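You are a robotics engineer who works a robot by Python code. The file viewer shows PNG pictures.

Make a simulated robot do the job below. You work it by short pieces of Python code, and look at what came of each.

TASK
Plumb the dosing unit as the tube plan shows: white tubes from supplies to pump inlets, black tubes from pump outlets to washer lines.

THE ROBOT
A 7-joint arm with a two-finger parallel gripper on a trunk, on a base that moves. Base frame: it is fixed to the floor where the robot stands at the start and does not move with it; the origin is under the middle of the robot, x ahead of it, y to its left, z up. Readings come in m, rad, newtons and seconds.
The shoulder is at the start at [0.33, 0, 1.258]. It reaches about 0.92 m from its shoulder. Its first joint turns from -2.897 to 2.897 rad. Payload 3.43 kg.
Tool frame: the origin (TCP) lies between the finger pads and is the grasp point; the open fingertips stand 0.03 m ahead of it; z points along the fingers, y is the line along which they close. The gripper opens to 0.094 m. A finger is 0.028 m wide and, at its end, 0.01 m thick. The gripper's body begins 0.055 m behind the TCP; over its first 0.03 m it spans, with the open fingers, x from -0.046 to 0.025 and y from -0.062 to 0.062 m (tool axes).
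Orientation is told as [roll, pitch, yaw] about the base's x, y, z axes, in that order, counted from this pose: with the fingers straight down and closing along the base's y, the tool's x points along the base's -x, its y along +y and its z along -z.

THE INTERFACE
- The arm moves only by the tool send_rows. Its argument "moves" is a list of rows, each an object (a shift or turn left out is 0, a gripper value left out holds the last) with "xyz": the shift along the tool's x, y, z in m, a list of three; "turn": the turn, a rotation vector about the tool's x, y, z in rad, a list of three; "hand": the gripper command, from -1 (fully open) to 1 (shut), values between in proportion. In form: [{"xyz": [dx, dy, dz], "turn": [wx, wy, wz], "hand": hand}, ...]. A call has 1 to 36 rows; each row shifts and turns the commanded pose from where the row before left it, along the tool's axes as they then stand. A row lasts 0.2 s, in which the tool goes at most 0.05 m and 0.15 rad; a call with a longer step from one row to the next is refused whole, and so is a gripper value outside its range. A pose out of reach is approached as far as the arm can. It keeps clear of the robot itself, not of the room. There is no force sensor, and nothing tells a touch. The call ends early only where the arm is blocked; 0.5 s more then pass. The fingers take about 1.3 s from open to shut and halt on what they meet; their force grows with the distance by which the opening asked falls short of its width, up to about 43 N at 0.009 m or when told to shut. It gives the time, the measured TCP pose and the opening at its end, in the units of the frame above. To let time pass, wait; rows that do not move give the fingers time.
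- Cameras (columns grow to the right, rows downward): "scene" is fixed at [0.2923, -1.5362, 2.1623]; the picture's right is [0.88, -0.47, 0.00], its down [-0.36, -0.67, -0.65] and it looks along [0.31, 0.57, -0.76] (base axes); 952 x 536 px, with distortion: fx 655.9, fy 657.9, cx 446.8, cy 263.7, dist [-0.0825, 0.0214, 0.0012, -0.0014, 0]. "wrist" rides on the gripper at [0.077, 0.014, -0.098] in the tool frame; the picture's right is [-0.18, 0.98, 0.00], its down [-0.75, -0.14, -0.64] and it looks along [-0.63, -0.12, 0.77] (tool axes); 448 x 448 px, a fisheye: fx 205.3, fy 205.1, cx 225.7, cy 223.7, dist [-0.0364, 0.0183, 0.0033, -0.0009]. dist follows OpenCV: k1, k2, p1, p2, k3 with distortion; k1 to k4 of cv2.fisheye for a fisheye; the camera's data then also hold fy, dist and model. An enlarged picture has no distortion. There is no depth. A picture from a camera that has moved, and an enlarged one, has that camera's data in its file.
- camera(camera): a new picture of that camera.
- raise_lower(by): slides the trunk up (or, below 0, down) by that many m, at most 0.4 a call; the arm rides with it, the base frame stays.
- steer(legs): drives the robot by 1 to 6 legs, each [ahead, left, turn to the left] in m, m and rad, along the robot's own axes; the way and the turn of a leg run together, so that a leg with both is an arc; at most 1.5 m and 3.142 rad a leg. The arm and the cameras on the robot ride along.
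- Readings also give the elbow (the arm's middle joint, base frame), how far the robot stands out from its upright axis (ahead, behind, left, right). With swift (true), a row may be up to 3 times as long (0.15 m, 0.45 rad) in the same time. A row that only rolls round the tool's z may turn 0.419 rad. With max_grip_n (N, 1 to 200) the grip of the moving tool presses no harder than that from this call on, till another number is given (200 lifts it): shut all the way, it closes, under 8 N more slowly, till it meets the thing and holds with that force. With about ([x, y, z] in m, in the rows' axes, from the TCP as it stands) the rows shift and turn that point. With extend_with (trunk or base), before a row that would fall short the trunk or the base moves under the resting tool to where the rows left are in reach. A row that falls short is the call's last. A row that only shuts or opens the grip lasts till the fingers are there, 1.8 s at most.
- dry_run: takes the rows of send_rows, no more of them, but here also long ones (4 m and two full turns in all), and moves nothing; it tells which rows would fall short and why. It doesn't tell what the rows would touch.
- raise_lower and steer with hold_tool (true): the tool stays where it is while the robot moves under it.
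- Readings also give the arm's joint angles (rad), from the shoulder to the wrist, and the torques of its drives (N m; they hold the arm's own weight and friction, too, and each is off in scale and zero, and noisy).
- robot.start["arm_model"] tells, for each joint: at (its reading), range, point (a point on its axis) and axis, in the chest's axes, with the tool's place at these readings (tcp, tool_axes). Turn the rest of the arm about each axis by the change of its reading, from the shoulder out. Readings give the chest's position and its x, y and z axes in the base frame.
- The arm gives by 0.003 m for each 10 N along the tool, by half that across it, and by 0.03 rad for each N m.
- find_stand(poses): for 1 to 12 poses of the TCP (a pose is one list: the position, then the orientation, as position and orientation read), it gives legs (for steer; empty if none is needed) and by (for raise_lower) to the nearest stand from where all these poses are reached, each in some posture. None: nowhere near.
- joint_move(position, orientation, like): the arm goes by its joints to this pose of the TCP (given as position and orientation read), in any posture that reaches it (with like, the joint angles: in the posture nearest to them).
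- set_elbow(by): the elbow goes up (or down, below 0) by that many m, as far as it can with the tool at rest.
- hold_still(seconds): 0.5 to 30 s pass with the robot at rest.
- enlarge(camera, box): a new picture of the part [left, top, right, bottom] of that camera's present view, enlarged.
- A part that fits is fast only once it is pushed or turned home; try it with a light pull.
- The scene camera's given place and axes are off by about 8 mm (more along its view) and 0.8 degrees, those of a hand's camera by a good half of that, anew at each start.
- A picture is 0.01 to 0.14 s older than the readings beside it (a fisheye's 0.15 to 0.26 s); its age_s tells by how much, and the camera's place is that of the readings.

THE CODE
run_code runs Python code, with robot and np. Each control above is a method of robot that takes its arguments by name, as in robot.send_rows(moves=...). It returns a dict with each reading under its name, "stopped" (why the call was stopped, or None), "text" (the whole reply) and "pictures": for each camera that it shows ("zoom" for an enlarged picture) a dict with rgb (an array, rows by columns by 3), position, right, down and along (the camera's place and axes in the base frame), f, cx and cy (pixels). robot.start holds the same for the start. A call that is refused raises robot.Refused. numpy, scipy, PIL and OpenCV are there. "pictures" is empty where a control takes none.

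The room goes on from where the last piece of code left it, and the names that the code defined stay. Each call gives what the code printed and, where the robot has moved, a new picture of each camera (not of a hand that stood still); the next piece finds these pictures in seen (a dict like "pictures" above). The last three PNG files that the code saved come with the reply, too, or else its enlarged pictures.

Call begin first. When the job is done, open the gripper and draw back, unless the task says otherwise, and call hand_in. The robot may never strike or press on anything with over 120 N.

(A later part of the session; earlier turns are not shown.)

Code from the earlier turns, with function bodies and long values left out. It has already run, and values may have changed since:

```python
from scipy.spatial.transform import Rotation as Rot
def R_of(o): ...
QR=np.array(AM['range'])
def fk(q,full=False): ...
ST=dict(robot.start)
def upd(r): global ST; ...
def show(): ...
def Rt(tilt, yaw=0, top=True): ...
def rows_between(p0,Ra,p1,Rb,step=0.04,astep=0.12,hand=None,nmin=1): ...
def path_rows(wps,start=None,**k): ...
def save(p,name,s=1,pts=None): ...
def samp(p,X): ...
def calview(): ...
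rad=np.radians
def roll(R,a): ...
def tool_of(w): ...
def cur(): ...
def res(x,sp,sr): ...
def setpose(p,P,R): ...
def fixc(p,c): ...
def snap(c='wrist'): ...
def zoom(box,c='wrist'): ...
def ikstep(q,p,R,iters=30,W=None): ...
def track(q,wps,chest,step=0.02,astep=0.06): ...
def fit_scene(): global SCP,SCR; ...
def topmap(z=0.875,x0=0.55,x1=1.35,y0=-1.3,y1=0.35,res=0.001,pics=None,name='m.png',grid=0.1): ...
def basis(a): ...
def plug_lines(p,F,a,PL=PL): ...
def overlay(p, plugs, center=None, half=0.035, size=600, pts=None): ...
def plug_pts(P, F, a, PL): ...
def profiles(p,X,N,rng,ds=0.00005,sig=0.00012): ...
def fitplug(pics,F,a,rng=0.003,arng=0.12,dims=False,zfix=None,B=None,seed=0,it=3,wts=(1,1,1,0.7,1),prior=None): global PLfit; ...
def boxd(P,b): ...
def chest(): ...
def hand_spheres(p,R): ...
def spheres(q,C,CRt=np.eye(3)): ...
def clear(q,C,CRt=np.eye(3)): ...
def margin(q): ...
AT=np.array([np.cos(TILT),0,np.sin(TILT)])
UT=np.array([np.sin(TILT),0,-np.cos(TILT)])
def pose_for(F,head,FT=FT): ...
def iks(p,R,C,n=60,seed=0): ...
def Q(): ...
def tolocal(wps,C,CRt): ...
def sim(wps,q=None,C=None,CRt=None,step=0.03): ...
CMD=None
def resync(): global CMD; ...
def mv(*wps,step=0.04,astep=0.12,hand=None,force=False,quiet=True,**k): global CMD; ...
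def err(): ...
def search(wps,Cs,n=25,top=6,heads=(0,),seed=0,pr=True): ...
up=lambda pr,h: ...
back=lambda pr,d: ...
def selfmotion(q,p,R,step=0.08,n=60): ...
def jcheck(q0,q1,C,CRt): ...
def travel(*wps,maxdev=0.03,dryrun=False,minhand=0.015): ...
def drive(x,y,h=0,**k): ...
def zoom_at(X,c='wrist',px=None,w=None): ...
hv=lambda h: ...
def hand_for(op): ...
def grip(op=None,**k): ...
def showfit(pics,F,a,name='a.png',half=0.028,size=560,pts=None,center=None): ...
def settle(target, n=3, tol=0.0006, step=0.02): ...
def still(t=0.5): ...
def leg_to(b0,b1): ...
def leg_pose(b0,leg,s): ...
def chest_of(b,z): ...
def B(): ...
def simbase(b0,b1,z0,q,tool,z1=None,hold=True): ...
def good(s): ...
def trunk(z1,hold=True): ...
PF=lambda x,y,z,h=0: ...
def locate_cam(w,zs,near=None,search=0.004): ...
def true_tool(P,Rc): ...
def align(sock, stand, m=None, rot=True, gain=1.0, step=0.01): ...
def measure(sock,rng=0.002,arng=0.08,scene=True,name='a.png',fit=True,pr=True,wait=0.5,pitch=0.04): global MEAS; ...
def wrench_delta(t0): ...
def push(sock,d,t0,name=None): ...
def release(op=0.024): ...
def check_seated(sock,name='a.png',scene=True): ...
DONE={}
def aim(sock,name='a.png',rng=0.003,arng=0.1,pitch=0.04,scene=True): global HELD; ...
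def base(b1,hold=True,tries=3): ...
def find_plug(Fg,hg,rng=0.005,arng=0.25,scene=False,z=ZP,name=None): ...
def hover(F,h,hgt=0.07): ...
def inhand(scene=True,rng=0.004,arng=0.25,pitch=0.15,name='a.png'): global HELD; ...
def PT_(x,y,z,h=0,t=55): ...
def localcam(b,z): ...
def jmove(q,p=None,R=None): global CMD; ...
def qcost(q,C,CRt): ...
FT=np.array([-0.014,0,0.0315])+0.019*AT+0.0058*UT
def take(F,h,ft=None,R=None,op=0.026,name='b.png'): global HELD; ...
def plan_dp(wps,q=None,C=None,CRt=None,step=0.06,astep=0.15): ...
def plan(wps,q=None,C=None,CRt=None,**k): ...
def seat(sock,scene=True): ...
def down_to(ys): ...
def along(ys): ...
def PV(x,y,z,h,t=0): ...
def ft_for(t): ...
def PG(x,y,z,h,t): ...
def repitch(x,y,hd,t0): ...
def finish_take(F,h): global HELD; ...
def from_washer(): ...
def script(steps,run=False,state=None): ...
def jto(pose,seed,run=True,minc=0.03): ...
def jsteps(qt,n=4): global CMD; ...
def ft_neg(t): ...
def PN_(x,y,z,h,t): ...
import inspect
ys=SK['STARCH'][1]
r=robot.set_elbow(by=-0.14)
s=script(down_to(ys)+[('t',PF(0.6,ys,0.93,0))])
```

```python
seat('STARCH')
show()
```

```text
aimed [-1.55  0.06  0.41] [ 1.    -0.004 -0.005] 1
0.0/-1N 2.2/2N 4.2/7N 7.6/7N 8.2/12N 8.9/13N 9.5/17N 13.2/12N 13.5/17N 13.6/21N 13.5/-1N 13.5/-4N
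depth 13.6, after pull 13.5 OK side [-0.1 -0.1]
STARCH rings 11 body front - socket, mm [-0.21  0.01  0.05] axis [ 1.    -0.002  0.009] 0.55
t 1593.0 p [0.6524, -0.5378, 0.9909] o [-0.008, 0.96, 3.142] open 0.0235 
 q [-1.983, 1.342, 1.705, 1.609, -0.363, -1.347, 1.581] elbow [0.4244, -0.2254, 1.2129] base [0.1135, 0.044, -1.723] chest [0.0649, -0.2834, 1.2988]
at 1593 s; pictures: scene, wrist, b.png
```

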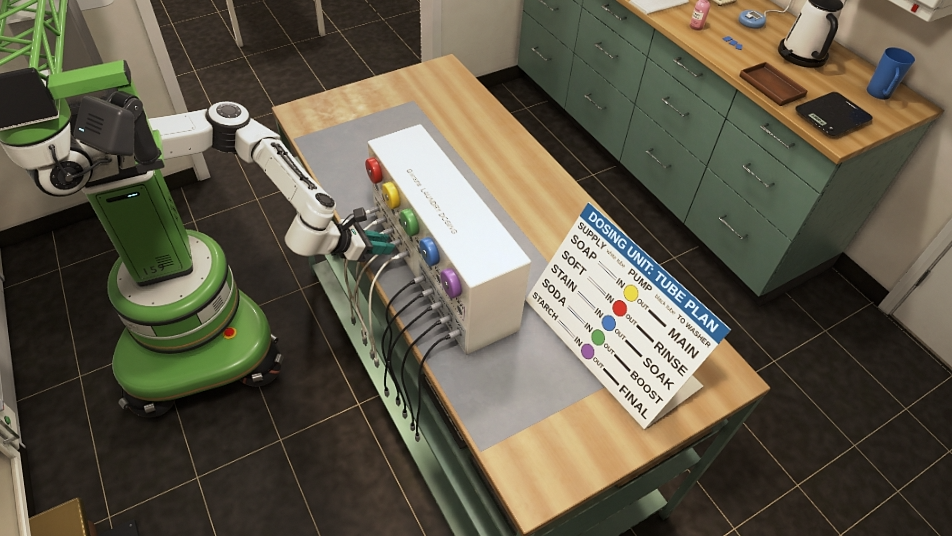

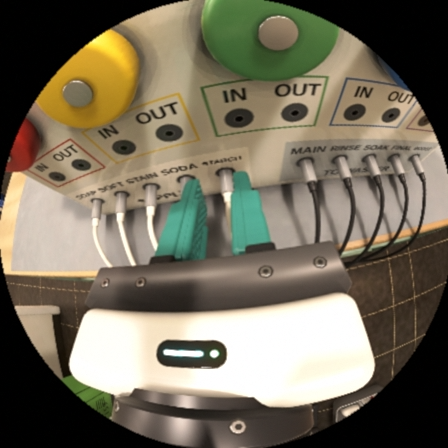

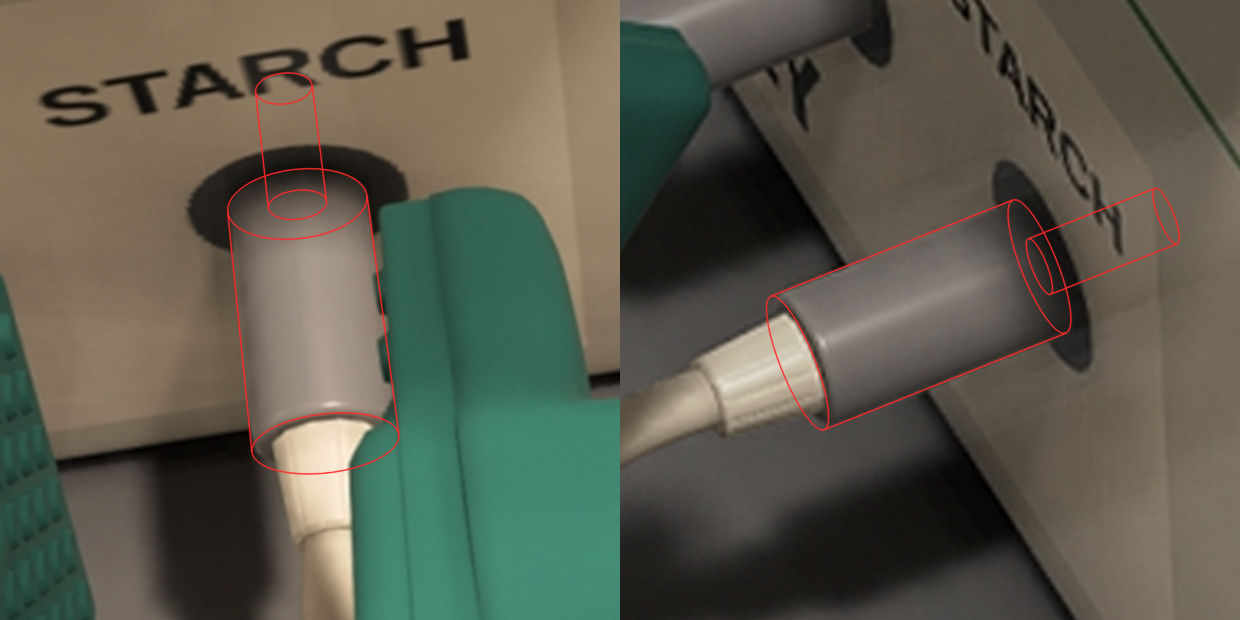

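```python
DONE
print(DONE)
mv(PF(0.55,ys,1.0))
for j in robot.start['arm_model']['joints'] if 'joints' in robot.start['arm_model'] else []: print(j)
print(robot.start['arm_model'] if 'joints' not in robot.start['arm_model'] else '')
still(3)
p=zoom([320,190,480,460],'scene')
save(p,'a.png',2)
import dis
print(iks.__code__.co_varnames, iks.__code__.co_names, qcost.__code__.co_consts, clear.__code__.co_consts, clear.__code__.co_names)
```

```text
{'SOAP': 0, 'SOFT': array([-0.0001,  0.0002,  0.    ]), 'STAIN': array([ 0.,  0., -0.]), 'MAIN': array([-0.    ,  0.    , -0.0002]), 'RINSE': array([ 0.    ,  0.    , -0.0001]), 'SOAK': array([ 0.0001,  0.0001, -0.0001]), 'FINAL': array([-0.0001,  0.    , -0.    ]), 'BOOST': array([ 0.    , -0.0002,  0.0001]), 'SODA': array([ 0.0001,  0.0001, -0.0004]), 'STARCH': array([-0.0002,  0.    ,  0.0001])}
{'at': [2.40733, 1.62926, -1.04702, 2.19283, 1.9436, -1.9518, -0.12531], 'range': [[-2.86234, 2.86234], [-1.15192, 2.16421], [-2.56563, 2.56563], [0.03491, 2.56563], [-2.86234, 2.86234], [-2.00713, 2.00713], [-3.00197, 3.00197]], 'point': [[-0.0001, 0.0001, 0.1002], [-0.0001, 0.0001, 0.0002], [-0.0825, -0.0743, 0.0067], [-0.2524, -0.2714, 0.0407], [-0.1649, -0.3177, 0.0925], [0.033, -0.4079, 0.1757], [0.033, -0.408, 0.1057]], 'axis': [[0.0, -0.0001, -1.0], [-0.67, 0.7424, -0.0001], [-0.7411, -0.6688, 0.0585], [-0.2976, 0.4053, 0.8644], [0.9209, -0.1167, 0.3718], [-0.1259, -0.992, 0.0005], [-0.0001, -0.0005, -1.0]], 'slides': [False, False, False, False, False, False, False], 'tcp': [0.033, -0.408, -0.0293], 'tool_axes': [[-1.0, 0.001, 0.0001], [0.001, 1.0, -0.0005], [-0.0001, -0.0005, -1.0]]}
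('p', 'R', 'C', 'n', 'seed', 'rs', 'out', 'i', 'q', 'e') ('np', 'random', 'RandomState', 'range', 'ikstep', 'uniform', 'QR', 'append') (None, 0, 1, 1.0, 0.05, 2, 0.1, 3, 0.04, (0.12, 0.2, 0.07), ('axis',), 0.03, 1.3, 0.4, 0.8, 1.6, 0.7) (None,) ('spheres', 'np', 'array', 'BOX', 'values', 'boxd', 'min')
at 1597 s; pictures: scene, wrist, a.png
```

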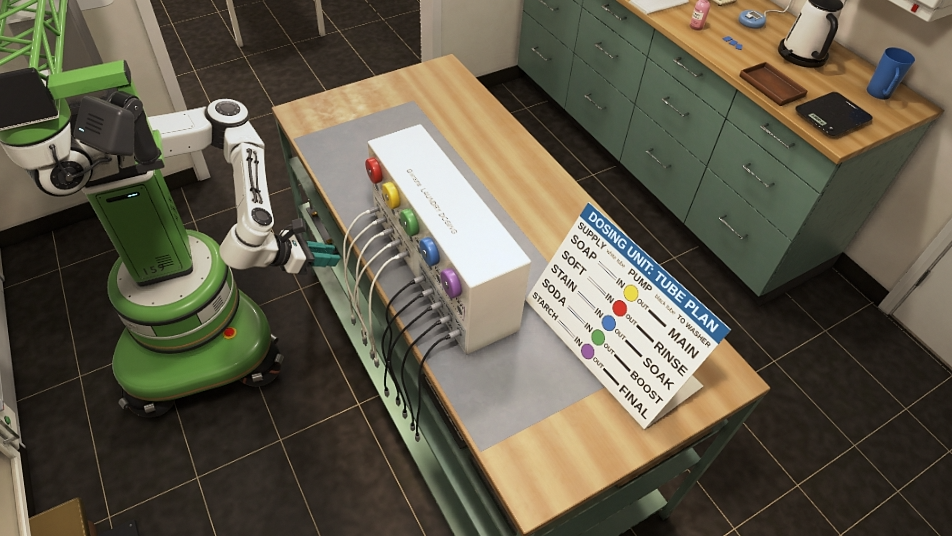

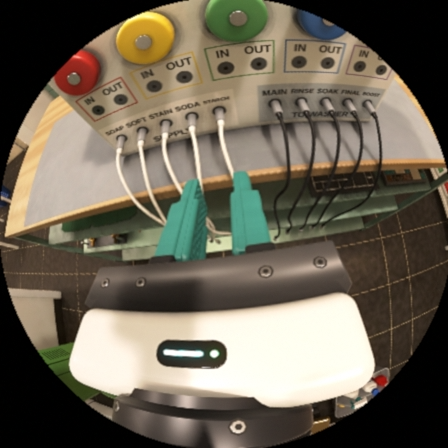

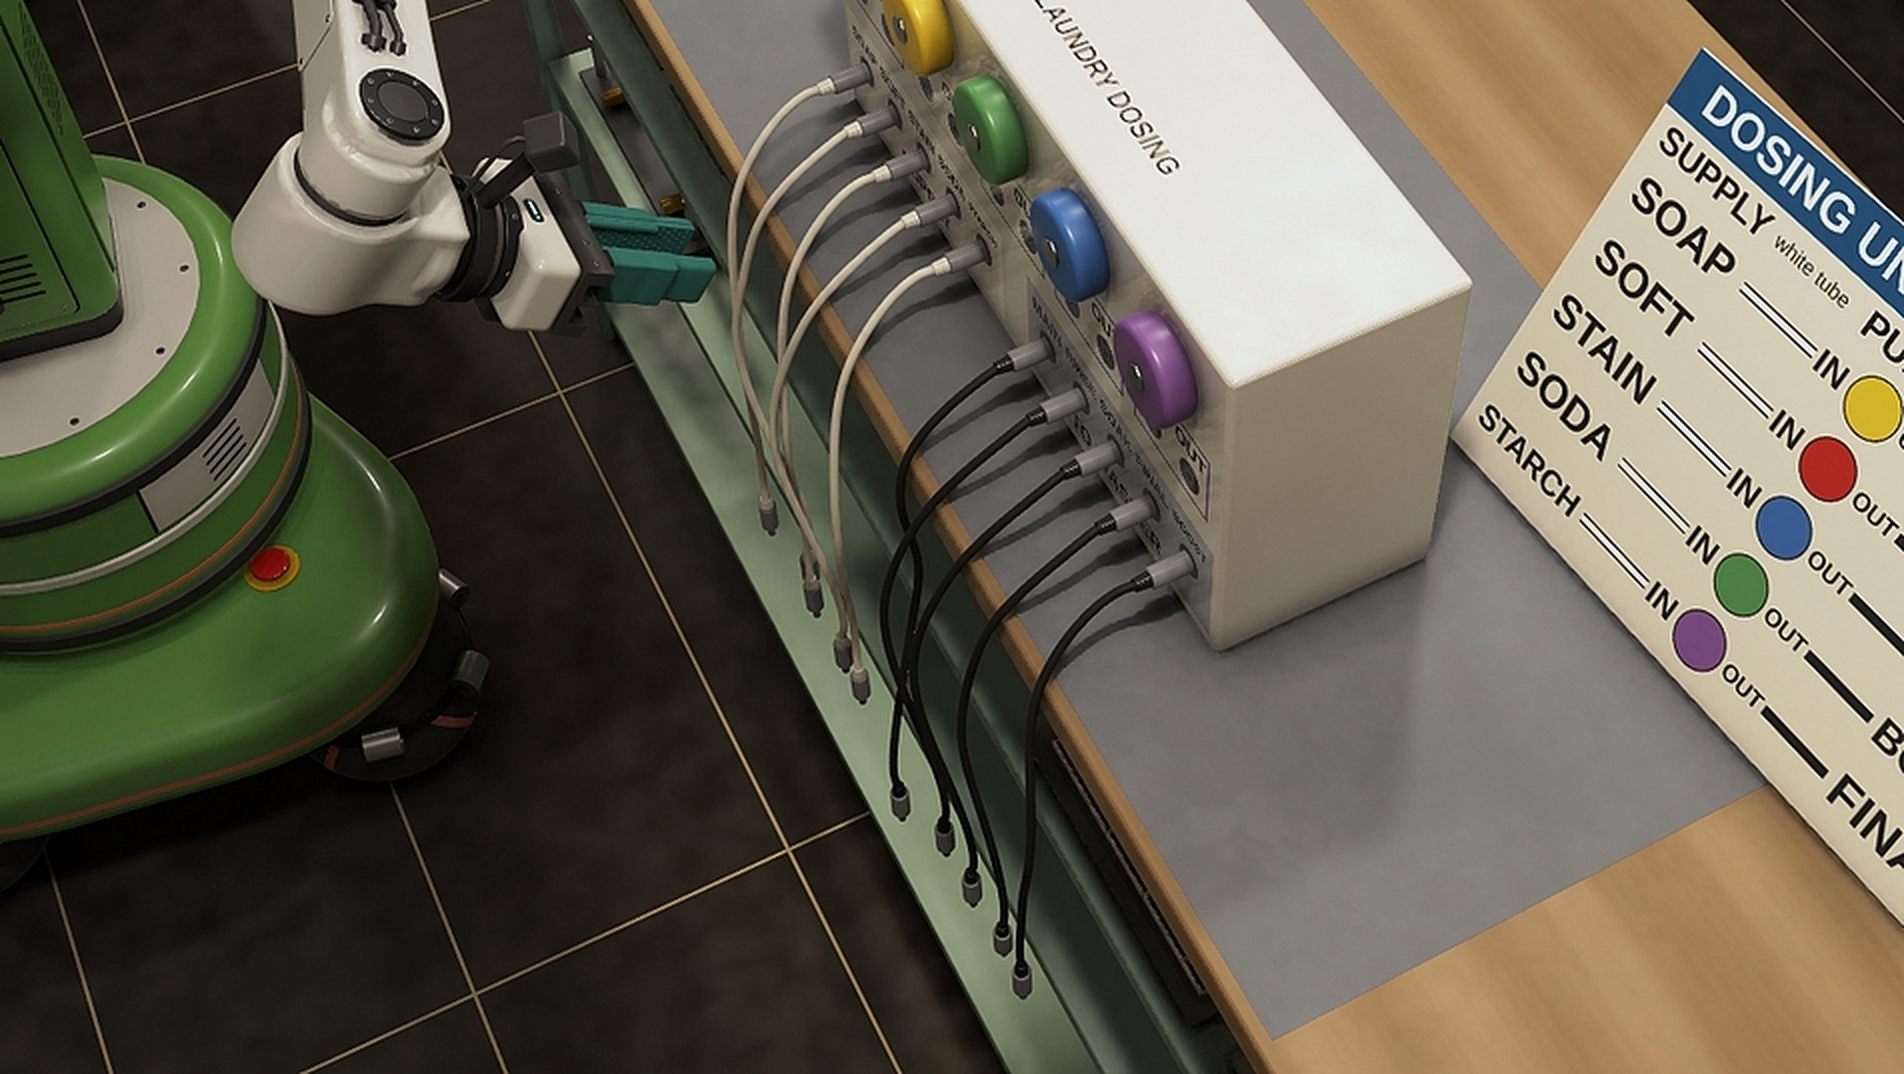

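```python
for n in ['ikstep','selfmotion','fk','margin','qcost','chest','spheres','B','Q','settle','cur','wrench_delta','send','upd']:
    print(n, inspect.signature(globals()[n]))
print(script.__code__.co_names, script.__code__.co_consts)
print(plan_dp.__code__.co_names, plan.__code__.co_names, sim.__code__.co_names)
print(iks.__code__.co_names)
print(chest())
print(Rt(rad(35),0,top=False), Rt(rad(55),0), FT, AT, UT)
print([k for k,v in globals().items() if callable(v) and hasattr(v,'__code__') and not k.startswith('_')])
```

```text
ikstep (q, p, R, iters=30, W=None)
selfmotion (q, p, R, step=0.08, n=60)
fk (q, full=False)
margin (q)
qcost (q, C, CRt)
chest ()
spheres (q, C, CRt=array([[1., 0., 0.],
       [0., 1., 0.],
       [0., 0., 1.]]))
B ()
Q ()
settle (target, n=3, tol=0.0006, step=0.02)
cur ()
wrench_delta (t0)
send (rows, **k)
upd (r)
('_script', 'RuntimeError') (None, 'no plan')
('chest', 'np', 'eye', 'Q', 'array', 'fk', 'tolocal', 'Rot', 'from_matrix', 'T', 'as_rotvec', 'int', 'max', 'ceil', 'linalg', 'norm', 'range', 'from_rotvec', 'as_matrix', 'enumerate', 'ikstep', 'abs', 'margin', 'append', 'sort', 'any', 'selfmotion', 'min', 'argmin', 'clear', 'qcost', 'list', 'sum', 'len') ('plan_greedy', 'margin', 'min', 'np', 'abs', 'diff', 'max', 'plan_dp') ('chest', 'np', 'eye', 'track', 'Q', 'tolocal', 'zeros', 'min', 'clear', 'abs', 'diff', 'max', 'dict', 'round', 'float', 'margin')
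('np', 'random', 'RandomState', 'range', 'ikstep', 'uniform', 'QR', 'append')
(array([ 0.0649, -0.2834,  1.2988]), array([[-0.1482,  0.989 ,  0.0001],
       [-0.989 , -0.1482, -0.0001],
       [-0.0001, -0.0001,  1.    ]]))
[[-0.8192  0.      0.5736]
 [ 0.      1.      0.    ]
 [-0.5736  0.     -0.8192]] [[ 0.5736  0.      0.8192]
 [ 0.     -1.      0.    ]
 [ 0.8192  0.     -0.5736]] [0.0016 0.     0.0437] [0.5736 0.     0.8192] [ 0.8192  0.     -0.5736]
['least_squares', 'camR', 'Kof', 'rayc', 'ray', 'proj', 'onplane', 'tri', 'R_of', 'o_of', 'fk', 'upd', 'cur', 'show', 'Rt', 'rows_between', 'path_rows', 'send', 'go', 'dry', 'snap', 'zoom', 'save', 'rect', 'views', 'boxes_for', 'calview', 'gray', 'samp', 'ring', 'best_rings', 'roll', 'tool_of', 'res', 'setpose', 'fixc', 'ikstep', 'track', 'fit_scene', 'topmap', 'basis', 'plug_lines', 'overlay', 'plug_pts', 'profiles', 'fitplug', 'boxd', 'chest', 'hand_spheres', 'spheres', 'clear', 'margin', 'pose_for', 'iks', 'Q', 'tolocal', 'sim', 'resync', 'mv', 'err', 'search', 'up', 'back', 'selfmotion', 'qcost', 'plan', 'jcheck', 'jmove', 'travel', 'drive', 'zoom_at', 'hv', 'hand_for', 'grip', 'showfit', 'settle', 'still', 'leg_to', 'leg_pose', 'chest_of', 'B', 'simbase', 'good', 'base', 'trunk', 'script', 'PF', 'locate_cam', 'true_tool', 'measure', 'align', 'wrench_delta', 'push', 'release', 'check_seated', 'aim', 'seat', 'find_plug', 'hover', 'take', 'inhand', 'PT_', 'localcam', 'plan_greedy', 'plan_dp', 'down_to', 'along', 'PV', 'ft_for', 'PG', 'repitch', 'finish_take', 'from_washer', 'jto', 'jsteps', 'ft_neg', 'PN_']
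at 1597 s; pictures: none, as the robot has not moved
```

```python
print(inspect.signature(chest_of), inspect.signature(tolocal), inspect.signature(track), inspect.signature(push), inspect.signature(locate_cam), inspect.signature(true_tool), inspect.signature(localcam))
print(fk(Q())); print(ikstep(Q(),*fk(Q())))
print(chest_of([0.12,0,rad(-98)],1.1))
Rz_=lambda a: Rot.from_rotvec([0,0,a]).as_matrix()
def Rroll(s,d,t0=35,t1=55):
    # d=-1: tip swings to -y
    return Rt(rad(t0+(t1-t0)*s),0,top=False)@Rz_(d*np.pi*s)
for d in (-1,1): print(d,Rroll(0.5,d)@AT, np.abs(Rroll(1,d)-Rt(rad(55),0)).max())
def PR(F,R,ft=FT): return (np.array(F,float)-R@ft,R)
import time
def allik(pose,C,CR,n=80):
    p,R=tolocal(pose[0],pose[1],C,CR); rs=np.random.RandomState(0); o=[]
    for i in range(n):
        q,e=ikstep(rs.uniform(QR[:,0],QR[:,1]),p,R,60)
        if e<1e-3 and margin(q)>0.05 and not any(np.abs(q-x).max()<0.35 for x in o): o.append(q)
    return o
t=time.time()
C,CR=chest_of([0.12,-0.1,rad(-98)],1.1)
for q in sorted(allik(PR([0.6,-0.6,0.48],Rroll(0,1)),C,CR),key=lambda q:q[0]): print(np.round(q,2),round(margin(q),2),np.round(clear(q,C,CR),3))
print()
for q in sorted(allik(PR([0.726,-0.6,0.9965],Rroll(1,1)),C,CR),key=lambda q:q[0]): print(np.round(q,2),round(margin(q),2),np.round(clear(q,C,CR),3))
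print(time.time()-t)
```

```text
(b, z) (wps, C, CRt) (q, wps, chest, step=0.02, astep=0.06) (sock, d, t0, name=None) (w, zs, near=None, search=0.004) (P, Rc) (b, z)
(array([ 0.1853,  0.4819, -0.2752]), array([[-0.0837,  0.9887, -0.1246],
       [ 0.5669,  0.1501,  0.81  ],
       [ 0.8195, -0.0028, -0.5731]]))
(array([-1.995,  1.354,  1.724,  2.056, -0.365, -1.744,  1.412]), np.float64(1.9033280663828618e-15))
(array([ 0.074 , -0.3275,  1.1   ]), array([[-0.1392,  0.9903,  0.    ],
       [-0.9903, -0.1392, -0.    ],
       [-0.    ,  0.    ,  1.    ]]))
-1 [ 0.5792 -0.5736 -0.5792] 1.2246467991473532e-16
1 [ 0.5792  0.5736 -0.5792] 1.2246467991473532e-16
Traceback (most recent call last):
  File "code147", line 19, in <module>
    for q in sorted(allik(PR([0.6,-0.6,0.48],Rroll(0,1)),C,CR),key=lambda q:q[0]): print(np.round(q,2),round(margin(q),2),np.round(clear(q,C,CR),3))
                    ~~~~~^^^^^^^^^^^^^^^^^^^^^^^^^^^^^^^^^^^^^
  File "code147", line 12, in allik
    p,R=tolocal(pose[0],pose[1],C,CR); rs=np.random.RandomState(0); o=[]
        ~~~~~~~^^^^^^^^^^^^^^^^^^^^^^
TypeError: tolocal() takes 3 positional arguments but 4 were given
at 1597 s; pictures: none, as the robot has not moved
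```

```python
def allik(pose,C,CR,n=80):
    p,R=CR.T@(pose[0]-C),CR.T@pose[1]; rs=np.random.RandomState(0); o=[]
    for i in range(n):
        q,e=ikstep(rs.uniform(QR[:,0],QR[:,1]),p,R,60)
        if e<1e-3 and margin(q)>0.05 and not any(np.abs(q-x).max()<0.35 for x in o): o.append(q)
    return o
t=time.time()
C,CR=chest_of([0.12,-0.1,rad(-98)],1.1)
for q in sorted(allik(PR([0.6,-0.6,0.48],Rroll(0,1)),C,CR),key=lambda q:q[0]): print(np.round(q,2),round(margin(q),2),np.round(clear(q,C,CR),3))
print()
for q in sorted(allik(PR([0.726,-0.6,0.9965],Rroll(1,1)),C,CR),key=lambda q:q[0]): print(np.round(q,2),round(margin(q),2),np.round(clear(q,C,CR),3))
print(time.time()-t)
```

```text
[-2.31  0.51  1.42  1.37 -0.04 -1.04 -0.9 ] 0.56 [0.072 0.039]
[-2.12  0.96  1.91  1.31 -0.33 -0.98 -1.48] 0.65 [0.061 0.039]
[-2.    0.19  0.68  1.41  0.14 -1.   -0.47] 0.87 [0.09  0.039]
[-1.74  1.31  2.44  1.25 -0.61 -0.77 -2.09] 0.12 [0.067 0.039]
[-1.46  0.14  0.03  1.42  0.19 -0.97 -0.33] 1.03 [0.093 0.039]
[-1.31  0.15  0.2   1.3  -2.77  0.96  2.4 ] 0.09 [0.093 0.039]
[-0.8   1.29 -2.38  1.29 -2.71  0.35 -1.68] 0.15 [0.061 0.039]
[-0.67  1.18 -2.23  1.25 -2.52  0.38 -2.11] 0.34 [0.068 0.039]
[-0.53  1.07 -2.39  1.39  0.07 -0.45  1.49] 0.18 [0.093 0.039]
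[-0.52  0.21 -1.12  1.43  0.25 -0.92 -0.11] 1.09 [0.093 0.039]
[-0.46  0.94 -1.93  1.23 -2.4   0.51 -2.7 ] 0.3 [0.091 0.039]
[-0.36  0.83 -2.12  1.44  0.26 -0.6   0.88] 0.44 [0.093 0.039]
[-0.32  0.37 -1.2   1.26 -2.59  0.83  2.78] 0.22 [0.093 0.039]
[-0.26  0.5  -1.77  1.45  0.31 -0.78  0.33] 0.79 [0.093 0.039]
[ 0.98 -0.89 -1.31  1.32 -0.28 -1.   -1.38] 0.27 [0.061 0.039]
[ 1.46 -0.16 -2.5   1.31 -2.8   0.97  2.33] 0.06 [0.093 0.039]
[ 2.58 -1.09  0.72  1.39  0.03 -0.44  1.57] 0.06 [0.093 0.039]
[ 2.61 -0.2   2.04  1.43  0.25 -0.92 -0.12] 0.25 [0.093 0.039]
[ 2.61 -1.03  1.1   1.23 -2.41  0.45 -2.51] 0.12 [0.082 0.039]
[ 2.66 -0.24  2.28  1.28 -2.66  0.89  2.62] 0.2 [0.093 0.039]
[ 2.74 -0.89  0.95  1.43  0.23 -0.56  1.02] 0.12 [0.093 0.039]

[-2.23  1.58  1.62  1.99  2.55  1.46 -1.56] 0.32 [0.099 0.04 ]
[-2.2   1.77  1.52  1.71 -0.85 -1.3   1.79] 0.39 [0.099 0.04 ]
[-2.11  2.11  1.88  1.69 -1.05 -1.01  1.55] 0.06 [0.099 0.04 ]
[-2.1   1.18  1.26  1.94  2.81  1.69 -1.16] 0.05 [0.099 0.04 ]
[-1.95  0.99  0.66  1.83 -0.18 -1.75  2.57] 0.26 [0.099 0.04 ]
[-1.6   0.81  0.17  1.9   0.11 -1.76  2.94] 0.07 [0.099 0.04 ]
[-1.26  0.79  0.05  1.79 -2.76  1.68 -0.28] 0.1 [0.099 0.04 ]
[-0.87  0.88 -0.78  1.98  0.53 -1.55 -2.79] 0.22 [0.099 0.04 ]
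[-0.84  0.93 -0.54  1.74 -2.49  1.5   0.04] 0.38 [0.099 0.04 ]
[-0.56  2.09 -1.91  1.66 -1.82  0.4   0.92] 0.07 [0.099 0.04 ]
[-0.54  2.11 -2.11  1.96  0.45 -0.41 -1.32] 0.05 [0.099 0.04 ]
[-0.54  1.24 -1.31  2.01  0.72 -1.22 -2.39] 0.56 [0.099 0.04 ]
[-0.47  1.88 -1.86  2.    0.69 -0.63 -1.74] 0.28 [0.099 0.04 ]
[ 1.2  -0.99 -2.48  1.83 -0.18 -1.75  2.58] 0.08 [0.099 0.04 ]
[ 2.46 -1.07  2.32  1.72 -2.34  1.36  0.21] 0.08 [0.099 0.04 ]
2.7876744270324707
at 1597 s; pictures: none, as the robot has not moved
```

```python
FT2=FT+0.004*UT+0.0008*AT
def liftpath(y0,y1,d,z0=0.48,x0=0.60):
    ym=lambda s:y0+(y1-y0)*s
    W=[([x0-0.02,y0,z0+0.03],0),([0.53,y0,0.57],0.0),([0.50,ym(0.1),0.63],0.17),([0.48,ym(0.2),0.69],0.33),([0.48,ym(0.35),0.75],0.5),([0.48,ym(0.5),0.81],0.67),([0.49,ym(0.6),0.87],0.83),([0.51,ym(0.75),0.93],1),([0.57,ym(0.9),0.99],1),([0.64,y1,0.9965],1),([0.726,y1,0.9965],1)]
    return [PR(F_,Rroll(s,d),FT2) for F_,s in W]
def flipq(q):
    q=q.copy(); q[4]+=np.pi if q[4]<0 else -np.pi; q[5]*=-1; q[6]+=np.pi if q[6]<0 else -np.pi; return q
t=time.time()
for d in (1,-1):
  for dy in (0.45,0.55,0.65):
    for zc in (1.1,1.2):
        C,CR=chest_of([0.12,-0.6+dy,rad(-98)],zc)
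        P0=PR([0.6,-0.6,0.48],Rroll(0,1),FT2); p,R=CR.T@(P0[0]-C),CR.T@P0[1]
        best=None
        for q3 in (1.2,1.6,2.0,2.3):
            q,e=ikstep(np.array([-2.1,0.5+0.5*(q3-1.2),q3,1.3,-0.3,-1,-1.4]),p,R,60)
            if e>1e-3: continue
            if d<0: q=flipq(q)
            if margin(q)<0: continue
            s=sim(liftpath(-0.6,-0.6+0.1*d,d),q,C,CR)
            if best is None or (s['ok'],s['margin'])>(best[1]['ok'],best[1]['margin']): best=(q,s)
        print(d,dy,zc,None if best is None else (np.round(best[0],2),best[1]))
print(time.time()-t)
```

```text
Traceback (most recent call last):
  File "code149", line 21, in <module>
    if best is None or (s['ok'],s['margin'])>(best[1]['ok'],best[1]['margin']): best=(q,s)
                        ~^^^^^^
TypeError: tuple indices must be integers or slices, not str
at 1597 s; pictures: none, as the robot has not moved
```

```python
print([type(x) for x in s], s[0] if isinstance(s[0],dict) else s[1])
def simd(*a,**k):
    s=sim(*a,**k); return [x for x in s if isinstance(x,dict)][0]
t=time.time()
for d in (1,-1):
  for dy in (0.45,0.55,0.65):
    for zc in (1.1,1.2):
        C,CR=chest_of([0.12,-0.6+dy,rad(-98)],zc)
        P0=PR([0.6,-0.6,0.48],Rroll(0,1),FT2); p,R=CR.T@(P0[0]-C),CR.T@P0[1]
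        best=None
        for q3 in (1.2,1.6,2.0,2.3):
            q,e=ikstep(np.array([-2.1,0.5+0.5*(q3-1.2),q3,1.3,-0.3,-1,-1.4]),p,R,60)
            if e>1e-3: continue
            if d<0: q=flipq(q)
            if margin(q)<0: continue
            s=simd(liftpath(-0.6,-0.6+0.1*d,d),q,C,CR)
            if best is None or (s['ok'],s['margin'])>(best[1]['ok'],best[1]['margin']): best=(q,s)
        print(d,dy,zc,None if best is None else (np.round(best[0],2),best[1]))
print(time.time()-t)
```

```text
[<class 'dict'>, <class 'numpy.ndarray'>] {'ok': np.True_, 'margin': 0.0, 'arm': 0.06, 'hand': 0.035, 'jump': 0.15, 'q': array([-2.5162,  2.0582,  1.7801,  1.8159, -1.0013, -0.85  ,  1.7119])}
1 0.45 1.1 (array([-2.47,  0.59,  1.58,  1.4 , -0.13, -1.  , -0.9 ]), {'ok': np.True_, 'margin': 0.0, 'arm': 0.068, 'hand': 0.035, 'jump': 0.13, 'q': array([-2.5169,  2.056 ,  1.778 ,  1.816 , -1.0008, -0.8519,  1.7137])})
1 0.45 1.2 (array([-2.21,  0.55,  1.45,  0.97, -0.05, -0.69, -1.  ]), {'ok': np.True_, 'margin': 0.049, 'arm': 0.065, 'hand': 0.035, 'jump': 0.17, 'q': array([-2.3246,  2.0676,  2.1197,  1.8434, -0.7126, -0.7718,  1.2884])})
1 0.55 1.1 (array([-1.93,  1.  ,  1.9 ,  1.19, -0.4 , -0.97, -1.56]), {'ok': np.True_, 'margin': 0.017, 'arm': 0.056, 'hand': 0.035, 'jump': 0.13, 'q': array([-2.2778,  2.0281,  1.7735,  1.7577, -0.9877, -1.0266,  1.624 ])})
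1 0.55 1.2 (array([-1.74,  0.71,  1.5 ,  0.7 , -0.16, -0.7 , -1.36]), {'ok': np.True_, 'margin': 0.018, 'arm': 0.058, 'hand': 0.035, 'jump': 0.19, 'q': array([-2.0537,  2.0861,  2.1913,  1.7678, -0.813 , -0.8695,  1.2069])})
1 0.65 1.1 (array([-1.65,  0.74,  1.28,  0.97, -0.13, -1.04, -1.26]), {'ok': np.True_, 'margin': 0.051, 'arm': 0.059, 'hand': 0.035, 'jump': 0.13, 'q': array([-2.0164,  2.0064,  1.8117,  1.6146, -1.0063, -1.1357,  1.5802])})
1 0.65 1.2 None
-1 0.45 1.1 (array([-2.25,  0.98,  1.97,  1.36,  2.81,  0.93,  1.7 ]), {'ok': np.False_, 'margin': 0.002, 'arm': -0.016, 'hand': -0.07, 'jump': 0.38, 'q': array([-2.1016,  1.6337,  1.6757,  1.9197,  2.514 ,  1.4638, -1.6429])})
-1 0.45 1.2 (array([-2.02,  0.87,  2.  ,  0.91,  2.85,  0.65,  1.57]), {'ok': np.False_, 'margin': 0.001, 'arm': -0.017, 'hand': -0.071, 'jump': 0.33, 'q': array([-2.0431,  1.7309,  2.0464,  1.8922,  2.5989,  1.2528, -1.9667])})
-1 0.55 1.1 (array([-1.98,  0.91,  1.79,  1.21,  2.82,  1.01,  1.69]), {'ok': np.True_, 'margin': 0.001, 'arm': -0.016, 'hand': -0.07, 'jump': 0.15, 'q': array([-1.8398,  1.6427,  1.6936,  1.7077,  2.48  ,  1.4954, -1.6785])})
-1 0.55 1.2 (array([-1.68,  0.82,  1.77,  0.66,  2.8 ,  0.66,  1.61]), {'ok': np.False_, 'margin': 0.001, 'arm': -0.017, 'hand': -0.071, 'jump': 0.24, 'q': array([-1.8335,  1.465 ,  1.7868,  1.6601,  2.669 ,  1.4468, -1.734 ])})
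-1 0.65 1.1 (array([-1.63,  0.89,  1.58,  0.92,  2.8 ,  1.  ,  1.7 ]), {'ok': np.True_, 'margin': 0.006, 'arm': -0.016, 'hand': -0.07, 'jump': 0.14, 'q': array([-1.5608,  1.6229,  1.6935,  1.3945,  2.4628,  1.4792, -1.6431])})
-1 0.65 1.2 None
4.882540941238403
at 1597 s; pictures: none, as the robot has not moved
```

```python
def liftA(y0,y1,d,z0=0.48,x0=0.60):
    ym=lambda s:y0+(y1-y0)*s
    W=[([x0-0.015,y0,z0+0.025],0),([0.54,y0,0.55],0.05),([0.51,ym(0.1),0.58],0.27),([0.50,ym(0.2),0.61],0.5)]
    return [PR(F_,Rroll(s,d),FT2) for F_,s in W]
def liftC(y0,y1,d,dz=0.25):
    ym=lambda s:y0+(y1-y0)*s
    W=[([0.50,ym(0.2),0.61+dz],0.5),([0.505,ym(0.45),0.90],0.75),([0.52,ym(0.7),0.95],1),([0.57,ym(0.9),0.99],1),([0.62,y1,0.9965],1)]
    return [PR(F_,Rroll(s,d),FT2) for F_,s in W]
def trial(d,dy,zc,dz,q3,dyt=0.1,hb=-98,xb=0.12):
    b=[xb,-0.6+dy,rad(hb)]
    C,CR=chest_of(b,zc)
    P0=PR([0.6,-0.6,0.48],Rroll(0,1),FT2); p,R=CR.T@(P0[0]-C),CR.T@P0[1]
    q=np.array([-2.1,0.5+0.5*(q3-1.2),q3,1.3,-0.4,-1,-1.4])
    if d<0: q=flipq(q)
    q,e=ikstep(q,p,R,60)
    if e>1e-3: return None
    y1=-0.6+dyt*d
    a=simd(liftA(-0.6,y1,d),q,C,CR)
    C2,_=chest_of(b,zc+dz)
    c=simd(liftC(-0.6,y1,d,dz)+[PR([0.726,y1,0.9965],Rroll(1,d),FT2)],a['q'],C2,CR)
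    return (bool(a['ok'] and c['ok']),round(min(margin(q),a['margin'],c['margin']),2)),np.round(q,2),np.round(a['q'],2),np.round(c['q'],2),min(a['arm'],c['arm'])
for d in (1,-1):
  for dy in (0.45,0.55,0.65,0.72):
    for zc in (1.0,1.1):
        rs_=[trial(d,dy,zc,0.25,q3) for q3 in (1.2,1.6,2.0,2.3)]
        rs_=[x for x in rs_ if x]
        print(d,dy,zc,*(max(rs_,key=lambda x:x[0]) if rs_ else [None]))
```

```text
1 0.45 1.0 (True, 0.01) [-2.52  0.69  1.57  1.69 -0.23 -1.25 -0.89] [-2.42  1.33  2.    2.28 -0.32 -1.53 -0.17] [-2.1   2.1   2.43  1.84 -0.53 -0.73  0.91] 0.068
1 0.45 1.1 (True, 0.0) [-2.47  0.6   1.59  1.4  -0.13 -1.   -0.91] [-2.4   1.18  2.17  2.08 -0.12 -1.41 -0.22] [-2.    1.89  2.57  1.74 -0.33 -0.82  0.73] 0.067
1 0.55 1.0 (True, 0.1) [-2.17  0.73  1.46  1.55 -0.2  -1.32 -1.08] [-2.09  1.3   1.91  2.12 -0.4  -1.65 -0.27] [-1.97  2.02  2.31  1.75 -0.7  -0.87  1.07] 0.063
1 0.55 1.1 (True, 0.07) [-2.07  0.65  1.45  1.25 -0.11 -1.06 -1.12] [-2.07  1.15  2.06  1.93 -0.22 -1.52 -0.32] [-1.83  1.85  2.49  1.64 -0.52 -0.89  0.84] 0.062
1 0.65 1.0 (True, 0.2) [-1.8   0.81  1.34  1.31 -0.22 -1.32 -1.22] [-1.79  1.29  1.83  1.89 -0.47 -1.67 -0.31] [-1.83  1.91  2.19  1.59 -0.8  -1.01  1.21] 0.06
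1 0.65 1.1 (True, 0.19) [-1.65  0.75  1.31  0.97 -0.15 -1.04 -1.27] [-1.75  1.15  1.94  1.7  -0.32 -1.53 -0.36] [-1.7   1.76  2.38  1.48 -0.67 -0.96  1.01] 0.059
1 0.72 1.0 (True, 0.28) [-1.54  0.89  1.24  1.07 -0.24 -1.27 -1.28] [-1.6   1.28  1.76  1.68 -0.51 -1.65 -0.3 ] [-1.71  1.82  2.11  1.44 -0.83 -1.08  1.31] 0.059
1 0.72 1.1 (True, 0.29) [-1.31  0.86  1.16  0.59 -0.2  -0.92 -1.31] [-1.55  1.14  1.85  1.49 -0.38 -1.5  -0.35] [-1.6   1.68  2.28  1.31 -0.73 -1.    1.14] 0.058
-1 0.45 1.0 (False, 0.0) [-2.08  1.46  2.56  1.8   2.84  0.95  0.85] [-2.04  1.64  2.5   2.35  2.86  1.48 -0.91] [-1.97  1.76  2.23  1.85  2.65  1.16 -2.14] 0.089
-1 0.45 1.1 None
-1 0.55 1.0 (True, 0.0) [-1.93  1.32  2.36  1.69  2.71  1.09  1.  ] [-1.99  1.33  2.27  2.2   2.86  1.67 -0.65] [-1.81  1.47  1.93  1.62  2.69  1.36 -1.86] 0.089
-1 0.55 1.1 (True, 0.0) [-1.86  1.11  2.4   1.35  2.81  0.94  0.98] [-1.76  1.39  2.56  1.98  2.85  1.44 -1.  ] [-1.7   1.49  2.25  1.48  2.69  1.17 -2.14] 0.089
-1 0.65 1.0 (True, 0.0) [-1.76  1.12  2.08  1.46  2.68  1.21  1.21] [-1.79  1.11  2.    1.96  2.86  1.76 -0.46] [-1.54  1.37  1.78  1.29  2.7   1.37 -1.74] 0.089
-1 0.65 1.1 (True, 0.0) [-1.63  0.96  2.1   1.1   2.75  0.99  1.18] [-1.69  1.13  2.22  1.75  2.86  1.55 -0.68] [-1.46  1.33  2.02  1.13  2.68  1.19 -1.93] 0.089
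-1 0.72 1.0 (True, 0.0) [-1.54  1.13  2.02  1.25  2.58  1.17  1.21] [-1.59  1.06  1.85  1.76  2.84  1.75 -0.41] [-1.29  1.34  1.7   0.94  2.68  1.29 -1.66] 0.089
-1 0.72 1.1 (True, 0.0) [-1.34  0.97  2.04  0.81  2.57  0.91  1.21] [-1.53  1.03  2.03  1.54  2.86  1.54 -0.56] [-1.18  1.26  1.9   0.68  2.61  1.07 -1.8 ] 0.089
at 1597 s; pictures: none, as the robot has not moved
```

```python
def RR(s,d,tilt,yaw=0): return Rz_(rad(yaw))@Rt(rad(tilt),0,top=False)@Rz_(d*np.pi*s)
def liftA(y0,y1,d,z0=0.48,x0=0.60):
    ym=lambda s:y0+(y1-y0)*s
    W=[([x0-0.015,y0,z0+0.025],0,35),([0.55,y0,0.55],0.05,32),([0.53,ym(0.1),0.58],0.27,28),([0.52,ym(0.2),0.61],0.5,25)]
    return [PR(F_,RR(s,d,t),FT2) for F_,s,t in W]
def liftC(y0,y1,d,dz=0.25):
    ym=lambda s:y0+(y1-y0)*s
    W=[([0.52,ym(0.2),0.61+dz],0.5,25),([0.52,ym(0.45),0.90],0.75,33),([0.53,ym(0.7),0.94],1,42),([0.57,ym(0.9),0.98],1,50),([0.62,y1,0.9965],1,55)]
    return [PR(F_,RR(s,d,t),FT2) for F_,s,t in W]
for d in (1,-1):
  for dy in (0.55,0.65):
    for zc in (1.05,):
        b=np.array([0.12,-0.6+dy,rad(-98)]); C,CR=chest_of(b,zc)
        P0=PR([0.6,-0.6,0.48],Rroll(0,1),FT2); p,R=CR.T@(P0[0]-C),CR.T@P0[1]
        q=np.array([-1.8,1.0,1.7,1.3,-0.4,-1,-1.4]) if d>0 else np.array([-1.76,1.12,2.08,1.46,2.68,1.21,1.21])
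        q,e=ikstep(q,p,R,60); y1=-0.6+0.1*d
        print(d,dy,zc,np.round(q,2))
        try: script([('t',*liftA(-0.6,y1,d)),('Z',zc+0.25),('t',*liftC(-0.6,y1,d)),('m',PR([0.726,y1,0.9965],Rroll(1,d),FT2))],state=(b,zc,q,P0))
        except Exception as e: print('ERR',e)
```

```text
1 0.55 1.05 [-2.03  0.98  1.8   1.37 -0.38 -1.12 -1.44]
t  {'ok': True, 'margin': 0.634, 'arm': 0.057, 'hand': 0.035, 'jump': 0, 'q': array([-2.12,  1.3 ,  1.86,  1.82, -0.78, -1.36, -0.01])}
Z  {'ok': True, 'margin': 0.651, 'arm': 0.098, 'hand': 0.087, 'jump': 0.0, 'bx': (np.float64(0.12), np.float64(0.12)), 'q': array([-2.12,  1.3 ,  1.86,  1.82, -0.78, -1.36, -0.01])}
t  {'ok': True, 'margin': 0.37, 'arm': 0.175, 'hand': 0.138, 'jump': 0, 'q': array([-2.41,  1.33,  1.74,  2.11, -0.31, -1.45,  1.63])}
m  {'ok': np.True_, 'margin': 0.452, 'arm': 0.1, 'hand': 0.041, 'jump': 0.1, 'q': array([-2.32,  1.35,  1.68,  1.75, -0.4 , -1.2 ,  1.76])}
1 0.65 1.05 [-1.71  0.97  1.64  1.12 -0.4  -1.12 -1.46]
t  {'ok': True, 'margin': 0.606, 'arm': 0.057, 'hand': 0.035, 'jump': 0, 'q': array([-1.84,  1.28,  1.78,  1.61, -0.82, -1.39, -0.05])}
Z  {'ok': True, 'margin': 0.622, 'arm': 0.098, 'hand': 0.087, 'jump': 0.0, 'bx': (np.float64(0.12), np.float64(0.12)), 'q': array([-1.84,  1.28,  1.78,  1.61, -0.82, -1.39, -0.05])}
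t  {'ok': True, 'margin': 0.379, 'arm': 0.175, 'hand': 0.138, 'jump': 0, 'q': array([-2.11,  1.31,  1.69,  1.96, -0.33, -1.57,  1.56])}
m  {'ok': np.True_, 'margin': 0.438, 'arm': 0.1, 'hand': 0.041, 'jump': 0.1, 'q': array([-2.06,  1.34,  1.63,  1.61, -0.39, -1.3 ,  1.7 ])}
-1 0.55 1.05 [-2.    1.07  2.23  1.52  2.84  1.1   1.19]
t  {'ok': True, 'margin': 0.112, 'arm': 0.089, 'hand': 0.035, 'jump': 0, 'q': array([-2.05,  1.32,  2.13,  2.04,  2.5 ,  1.38, -0.41])}
Z  {'ok': True, 'margin': 0.361, 'arm': 0.142, 'hand': 0.087, 'jump': 0.0, 'bx': (np.float64(0.12), np.float64(0.12)), 'q': array([-2.05,  1.32,  2.13,  2.04,  2.5 ,  1.38, -0.41])}
t  {'ok': True, 'margin': 0.198, 'arm': 0.206, 'hand': 0.138, 'jump': 0, 'q': array([-1.74,  1.59,  2.2 ,  1.9 ,  2.66,  1.49, -2.25])}
m  {'ok': np.True_, 'margin': 0.198, 'arm': 0.1, 'hand': 0.041, 'jump': 0.09, 'q': array([-1.73,  1.58,  2.2 ,  1.57,  2.63,  1.21, -2.1 ])}
-1 0.65 1.05 [-1.71  1.05  2.1   1.3   2.72  1.11  1.19]
t  {'ok': True, 'margin': 0.248, 'arm': 0.089, 'hand': 0.035, 'jump': 0, 'q': array([-1.77,  1.33,  2.05,  1.83,  2.38,  1.37, -0.46])}
Z  {'ok': True, 'margin': 0.487, 'arm': 0.142, 'hand': 0.087, 'jump': 0.0, 'bx': (np.float64(0.12), np.float64(0.12)), 'q': array([-1.77,  1.33,  2.05,  1.83,  2.38,  1.37, -0.46])}
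t  {'ok': True, 'margin': 0.218, 'arm': 0.206, 'hand': 0.138, 'jump': 0, 'q': array([-1.53,  1.44,  2.02,  1.61,  2.64,  1.53, -2.09])}
m  {'ok': np.True_, 'margin': 0.218, 'arm': 0.1, 'hand': 0.041, 'jump': 0.11, 'q': array([-1.49,  1.44,  2.03,  1.24,  2.59,  1.24, -1.93])}
at 1597 s; pictures: none, as the robot has not moved
```

```python
st=[('t',PT_(0.47,-0.62,1.0,0,60)),('b',[0.12,-0.08,rad(-98)]),('t',PT_(0.47,-0.72,0.97,0,72))]
script(st); script(st,True); grip(0.09); still(0.6)
w1=zoom([110,20,340,250],'wrist'); save(w1,'a.png',2)
st=[('Z',1.05)]
script(st,True); still(0.8)
w2=zoom([110,20,340,250],'wrist'); save(w2,'b.png',2)
show()
```

```text
t  {'ok': True, 'margin': 0.147, 'arm': 0.25, 'hand': 0.209, 'jump': 0, 'q': array([-1.54,  1.58,  1.95,  1.96, -0.58, -1.86,  0.94])}
b  {'ok': np.True_, 'margin': 0.105, 'arm': 0.258, 'hand': 0.298, 'jump': 0.09, 'bx': (np.float64(0.11), np.float64(0.12)), 'q': array([-1.77,  1.64,  2.07,  2.31, -0.51, -1.9 ,  0.82])}
t  {'ok': True, 'margin': 0.09, 'arm': 0.258, 'hand': 0.277, 'jump': 0, 'q': array([-1.29,  1.64,  2.31,  1.93, -0.6 , -1.92,  0.57])}
joint move refused, by rows instead [-1.54  1.58  1.95  1.97 -0.58 -1.86  0.94]
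Traceback (most recent call last):
  File "code153", line 2, in <module>
    script(st); script(st,True); grip(0.09); still(0.6)
                ~~~~~~^^^^^^^^^
  File "code113", line 4, in script
    r=_script(steps,run,state)
  File "code37", line 53, in script
    elif st[0] in 'br': base(st[1],st[0]=='b')
                        ~~~~^^^^^^^^^^^^^^^^^^
  File "code54", line 6, in base
    if not good(s): raise RuntimeError('unsafe base move %s'%s)
                    ^^^^^^^^^^^^^^^^^^^^^^^^^^^^^^^^^^^^^^^^^^^
RuntimeError: unsafe base move {'ok': np.True_, 'margin': -0.004, 'arm': 0.226, 'hand': 0.298, 'jump': 0.08, 'bx': (np.float64(0.11), np.float64(0.12)), 'q': array([-1.9262,  1.4305,  1.9242,  2.3435, -0.3237, -1.9995,  1.1022])}
at 1598 s; pictures: scene, wrist
```

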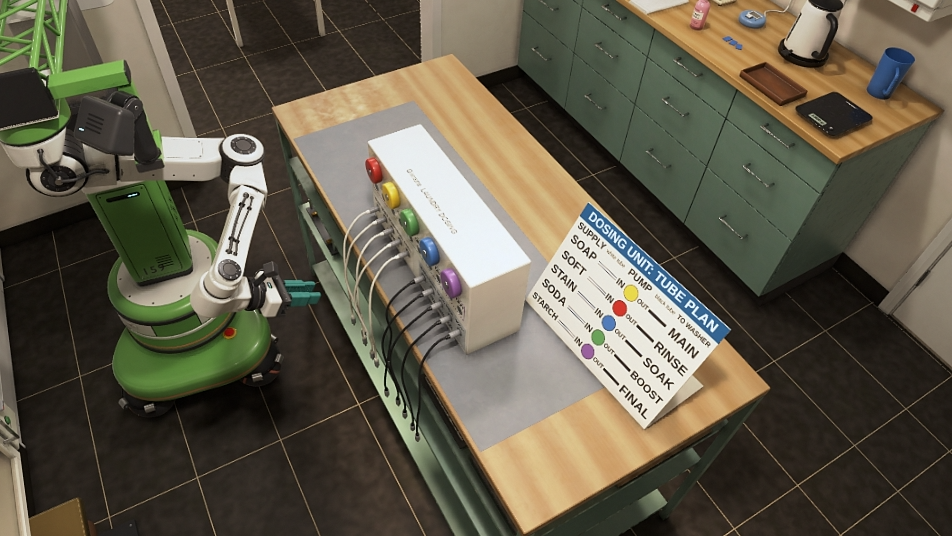

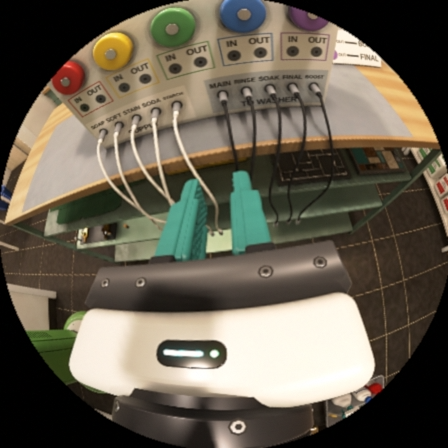

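```python
st=[('r',[0.12,-0.07,rad(-98)])]
script(st); script(st,True); grip(0.09); still(0.6)
w1=zoom([140,50,320,250],'wrist'); save(w1,'a.png',2)
st=[('Z',1.05)]
script(st); script(st,True); still(0.8)
w2=zoom([110,20,340,250],'wrist'); save(w2,'b.png',2)
show()
```

```text
r BAD {'ok': True, 'margin': -0.004, 'arm': 0.222, 'hand': 0.283, 'jump': 0.0, 'bx': (np.float64(0.11), np.float64(0.12)), 'q': array([-1.68,  1.29,  1.72,  2.03, -0.27, -2.01,  1.3 ])}
r BAD {'ok': True, 'margin': -0.004, 'arm': 0.222, 'hand': 0.283, 'jump': 0.0, 'bx': (np.float64(0.11), np.float64(0.12)), 'q': array([-1.68,  1.29,  1.72,  2.03, -0.27, -2.01,  1.3 ])}
Traceback (most recent call last):
  File "code154", line 2, in <module>
    script(st); script(st,True); grip(0.09); still(0.6)
                ~~~~~~^^^^^^^^^
  File "code113", line 4, in script
    r=_script(steps,run,state)
  File "code37", line 55, in script
    elif run: raise RuntimeError('script not safe')
              ^^^^^^^^^^^^^^^^^^^^^^^^^^^^^^^^^^^^^
RuntimeError: script not safe
at 1598 s; pictures: none, as the robot has not moved
```

```python
resync()
mv(PT_(0.49,-0.62,0.99,0,50),force=True); show()
st=[('r',[0.12,-0.07,rad(-98)])]
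script(st,True); grip(0.09); still(0.6)
w1=zoom([130,20,330,250],'wrist'); save(w1,'a.png',2)
st=[('Z',1.05)]
script(st,True); still(0.8)
w2=zoom([110,0,340,230],'wrist'); save(w2,'b.png',2)
show()
```

```text
FAR OFF [ 0.0198 -0.0134  0.0243] time_s: 1602.3
position: [0.4752, -0.6334, 1.0412]
orientation: [-0.697, -0.054, 1.159]
opening: 0.0235
joint angles: [-1.705, 1.833, 1.984, 1.892, -0.934, -1.157, 2.983]
joint torques: [0.1, 20.65, -8.13, -1.0, -0.11, -0.18, 0.13]
elbow: [0.4253, -0.3222, 1.3803]
out of reach, approached as far as the arm can: row 17 (row 17: the arm would meet the robot's body; short by 0.002 m and 0.105 rad)
joints allow a turn about the tool's z of: [0.0, -6.283]
trunk travel left (down, up): [-0.495, 0.115]
robot x, y, heading: [0.1135, 0.044, -1.723]
stands out: [0.699, 0.45, 0.496, 0.314]
chest position: [0.0652, -0.285, 1.3004]
chest axes: [[-0.1482, -0.989, -0.0002], [0.989, -0.1482, -0.0001], [0.0001, -0.0002, 1.0]]
t 1602.3 p [0.4752, -0.6334, 1.0412] o [-0.697, -0.054, 1.159] open 0.0235 
 q [-1.705, 1.833, 1.984, 1.892, -0.934, -1.157, 2.983] elbow [0.4253, -0.3222, 1.3803] base [0.1135, 0.044, -1.723] chest [0.0652, -0.285, 1.3004]
r BAD {'ok': True, 'margin': 0.019, 'arm': 0.272, 'hand': 0.194, 'jump': 0.0, 'bx': (np.float64(0.11), np.float64(0.12)), 'q': array([-1.7 ,  1.83,  1.98,  1.89, -0.93, -1.16,  2.98])}
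Traceback (most recent call last):
  File "code155", line 4, in <module>
    script(st,True); grip(0.09); still(0.6)
    ~~~~~~^^^^^^^^^
  File "code113", line 4, in script
    r=_script(steps,run,state)
  File "code37", line 55, in script
    elif run: raise RuntimeError('script not safe')
              ^^^^^^^^^^^^^^^^^^^^^^^^^^^^^^^^^^^^^
RuntimeError: script not safe
at 1602 s; pictures: scene, wrist
```

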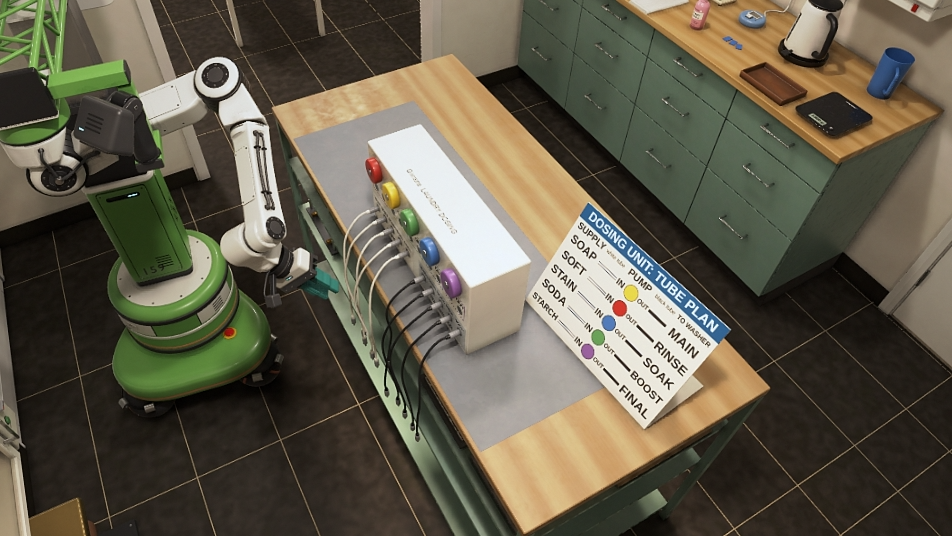

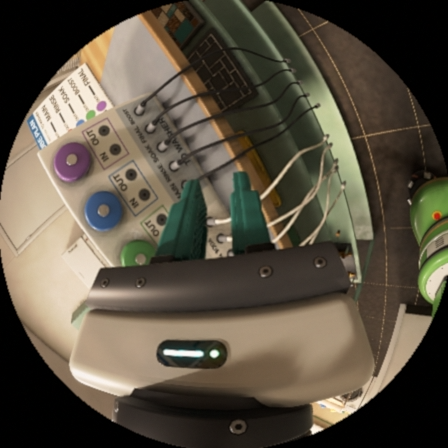

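```python
print(CMD); print(cur()); print(PT_(0.49,-0.62,0.99,0,50)); print(R_of(ST['orientation']))
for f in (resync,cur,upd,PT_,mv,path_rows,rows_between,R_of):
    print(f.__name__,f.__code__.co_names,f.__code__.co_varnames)
dis.dis(cur); dis.dis(resync)
```

```text
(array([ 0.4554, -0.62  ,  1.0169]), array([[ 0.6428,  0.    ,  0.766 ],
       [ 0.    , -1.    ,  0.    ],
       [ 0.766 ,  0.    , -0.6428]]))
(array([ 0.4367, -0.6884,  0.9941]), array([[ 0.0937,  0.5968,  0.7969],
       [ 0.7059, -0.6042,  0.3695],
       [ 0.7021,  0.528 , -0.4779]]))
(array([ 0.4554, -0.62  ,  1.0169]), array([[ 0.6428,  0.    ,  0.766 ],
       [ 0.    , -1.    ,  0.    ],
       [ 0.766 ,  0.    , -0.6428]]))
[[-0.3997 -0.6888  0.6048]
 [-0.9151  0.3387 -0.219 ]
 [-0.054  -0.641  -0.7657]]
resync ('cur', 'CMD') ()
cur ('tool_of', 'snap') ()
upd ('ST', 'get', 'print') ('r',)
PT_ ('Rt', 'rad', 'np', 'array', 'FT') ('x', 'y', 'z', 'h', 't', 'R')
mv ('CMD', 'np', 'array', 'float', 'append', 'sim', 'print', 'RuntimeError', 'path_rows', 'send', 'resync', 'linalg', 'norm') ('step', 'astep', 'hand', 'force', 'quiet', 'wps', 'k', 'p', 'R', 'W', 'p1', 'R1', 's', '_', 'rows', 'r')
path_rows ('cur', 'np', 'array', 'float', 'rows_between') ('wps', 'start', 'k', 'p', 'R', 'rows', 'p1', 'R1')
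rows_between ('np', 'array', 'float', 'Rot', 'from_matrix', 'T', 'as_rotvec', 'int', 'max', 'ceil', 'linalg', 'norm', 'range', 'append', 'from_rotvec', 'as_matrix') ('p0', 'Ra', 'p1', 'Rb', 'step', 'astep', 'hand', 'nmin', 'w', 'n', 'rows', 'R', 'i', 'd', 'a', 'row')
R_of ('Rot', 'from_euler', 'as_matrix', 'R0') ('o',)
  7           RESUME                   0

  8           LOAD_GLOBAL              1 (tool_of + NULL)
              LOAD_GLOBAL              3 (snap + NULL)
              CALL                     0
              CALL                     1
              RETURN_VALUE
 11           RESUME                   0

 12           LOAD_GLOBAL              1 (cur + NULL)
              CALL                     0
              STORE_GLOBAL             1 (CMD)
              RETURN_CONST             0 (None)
at 1602 s; pictures: none, as the robot has not moved
```

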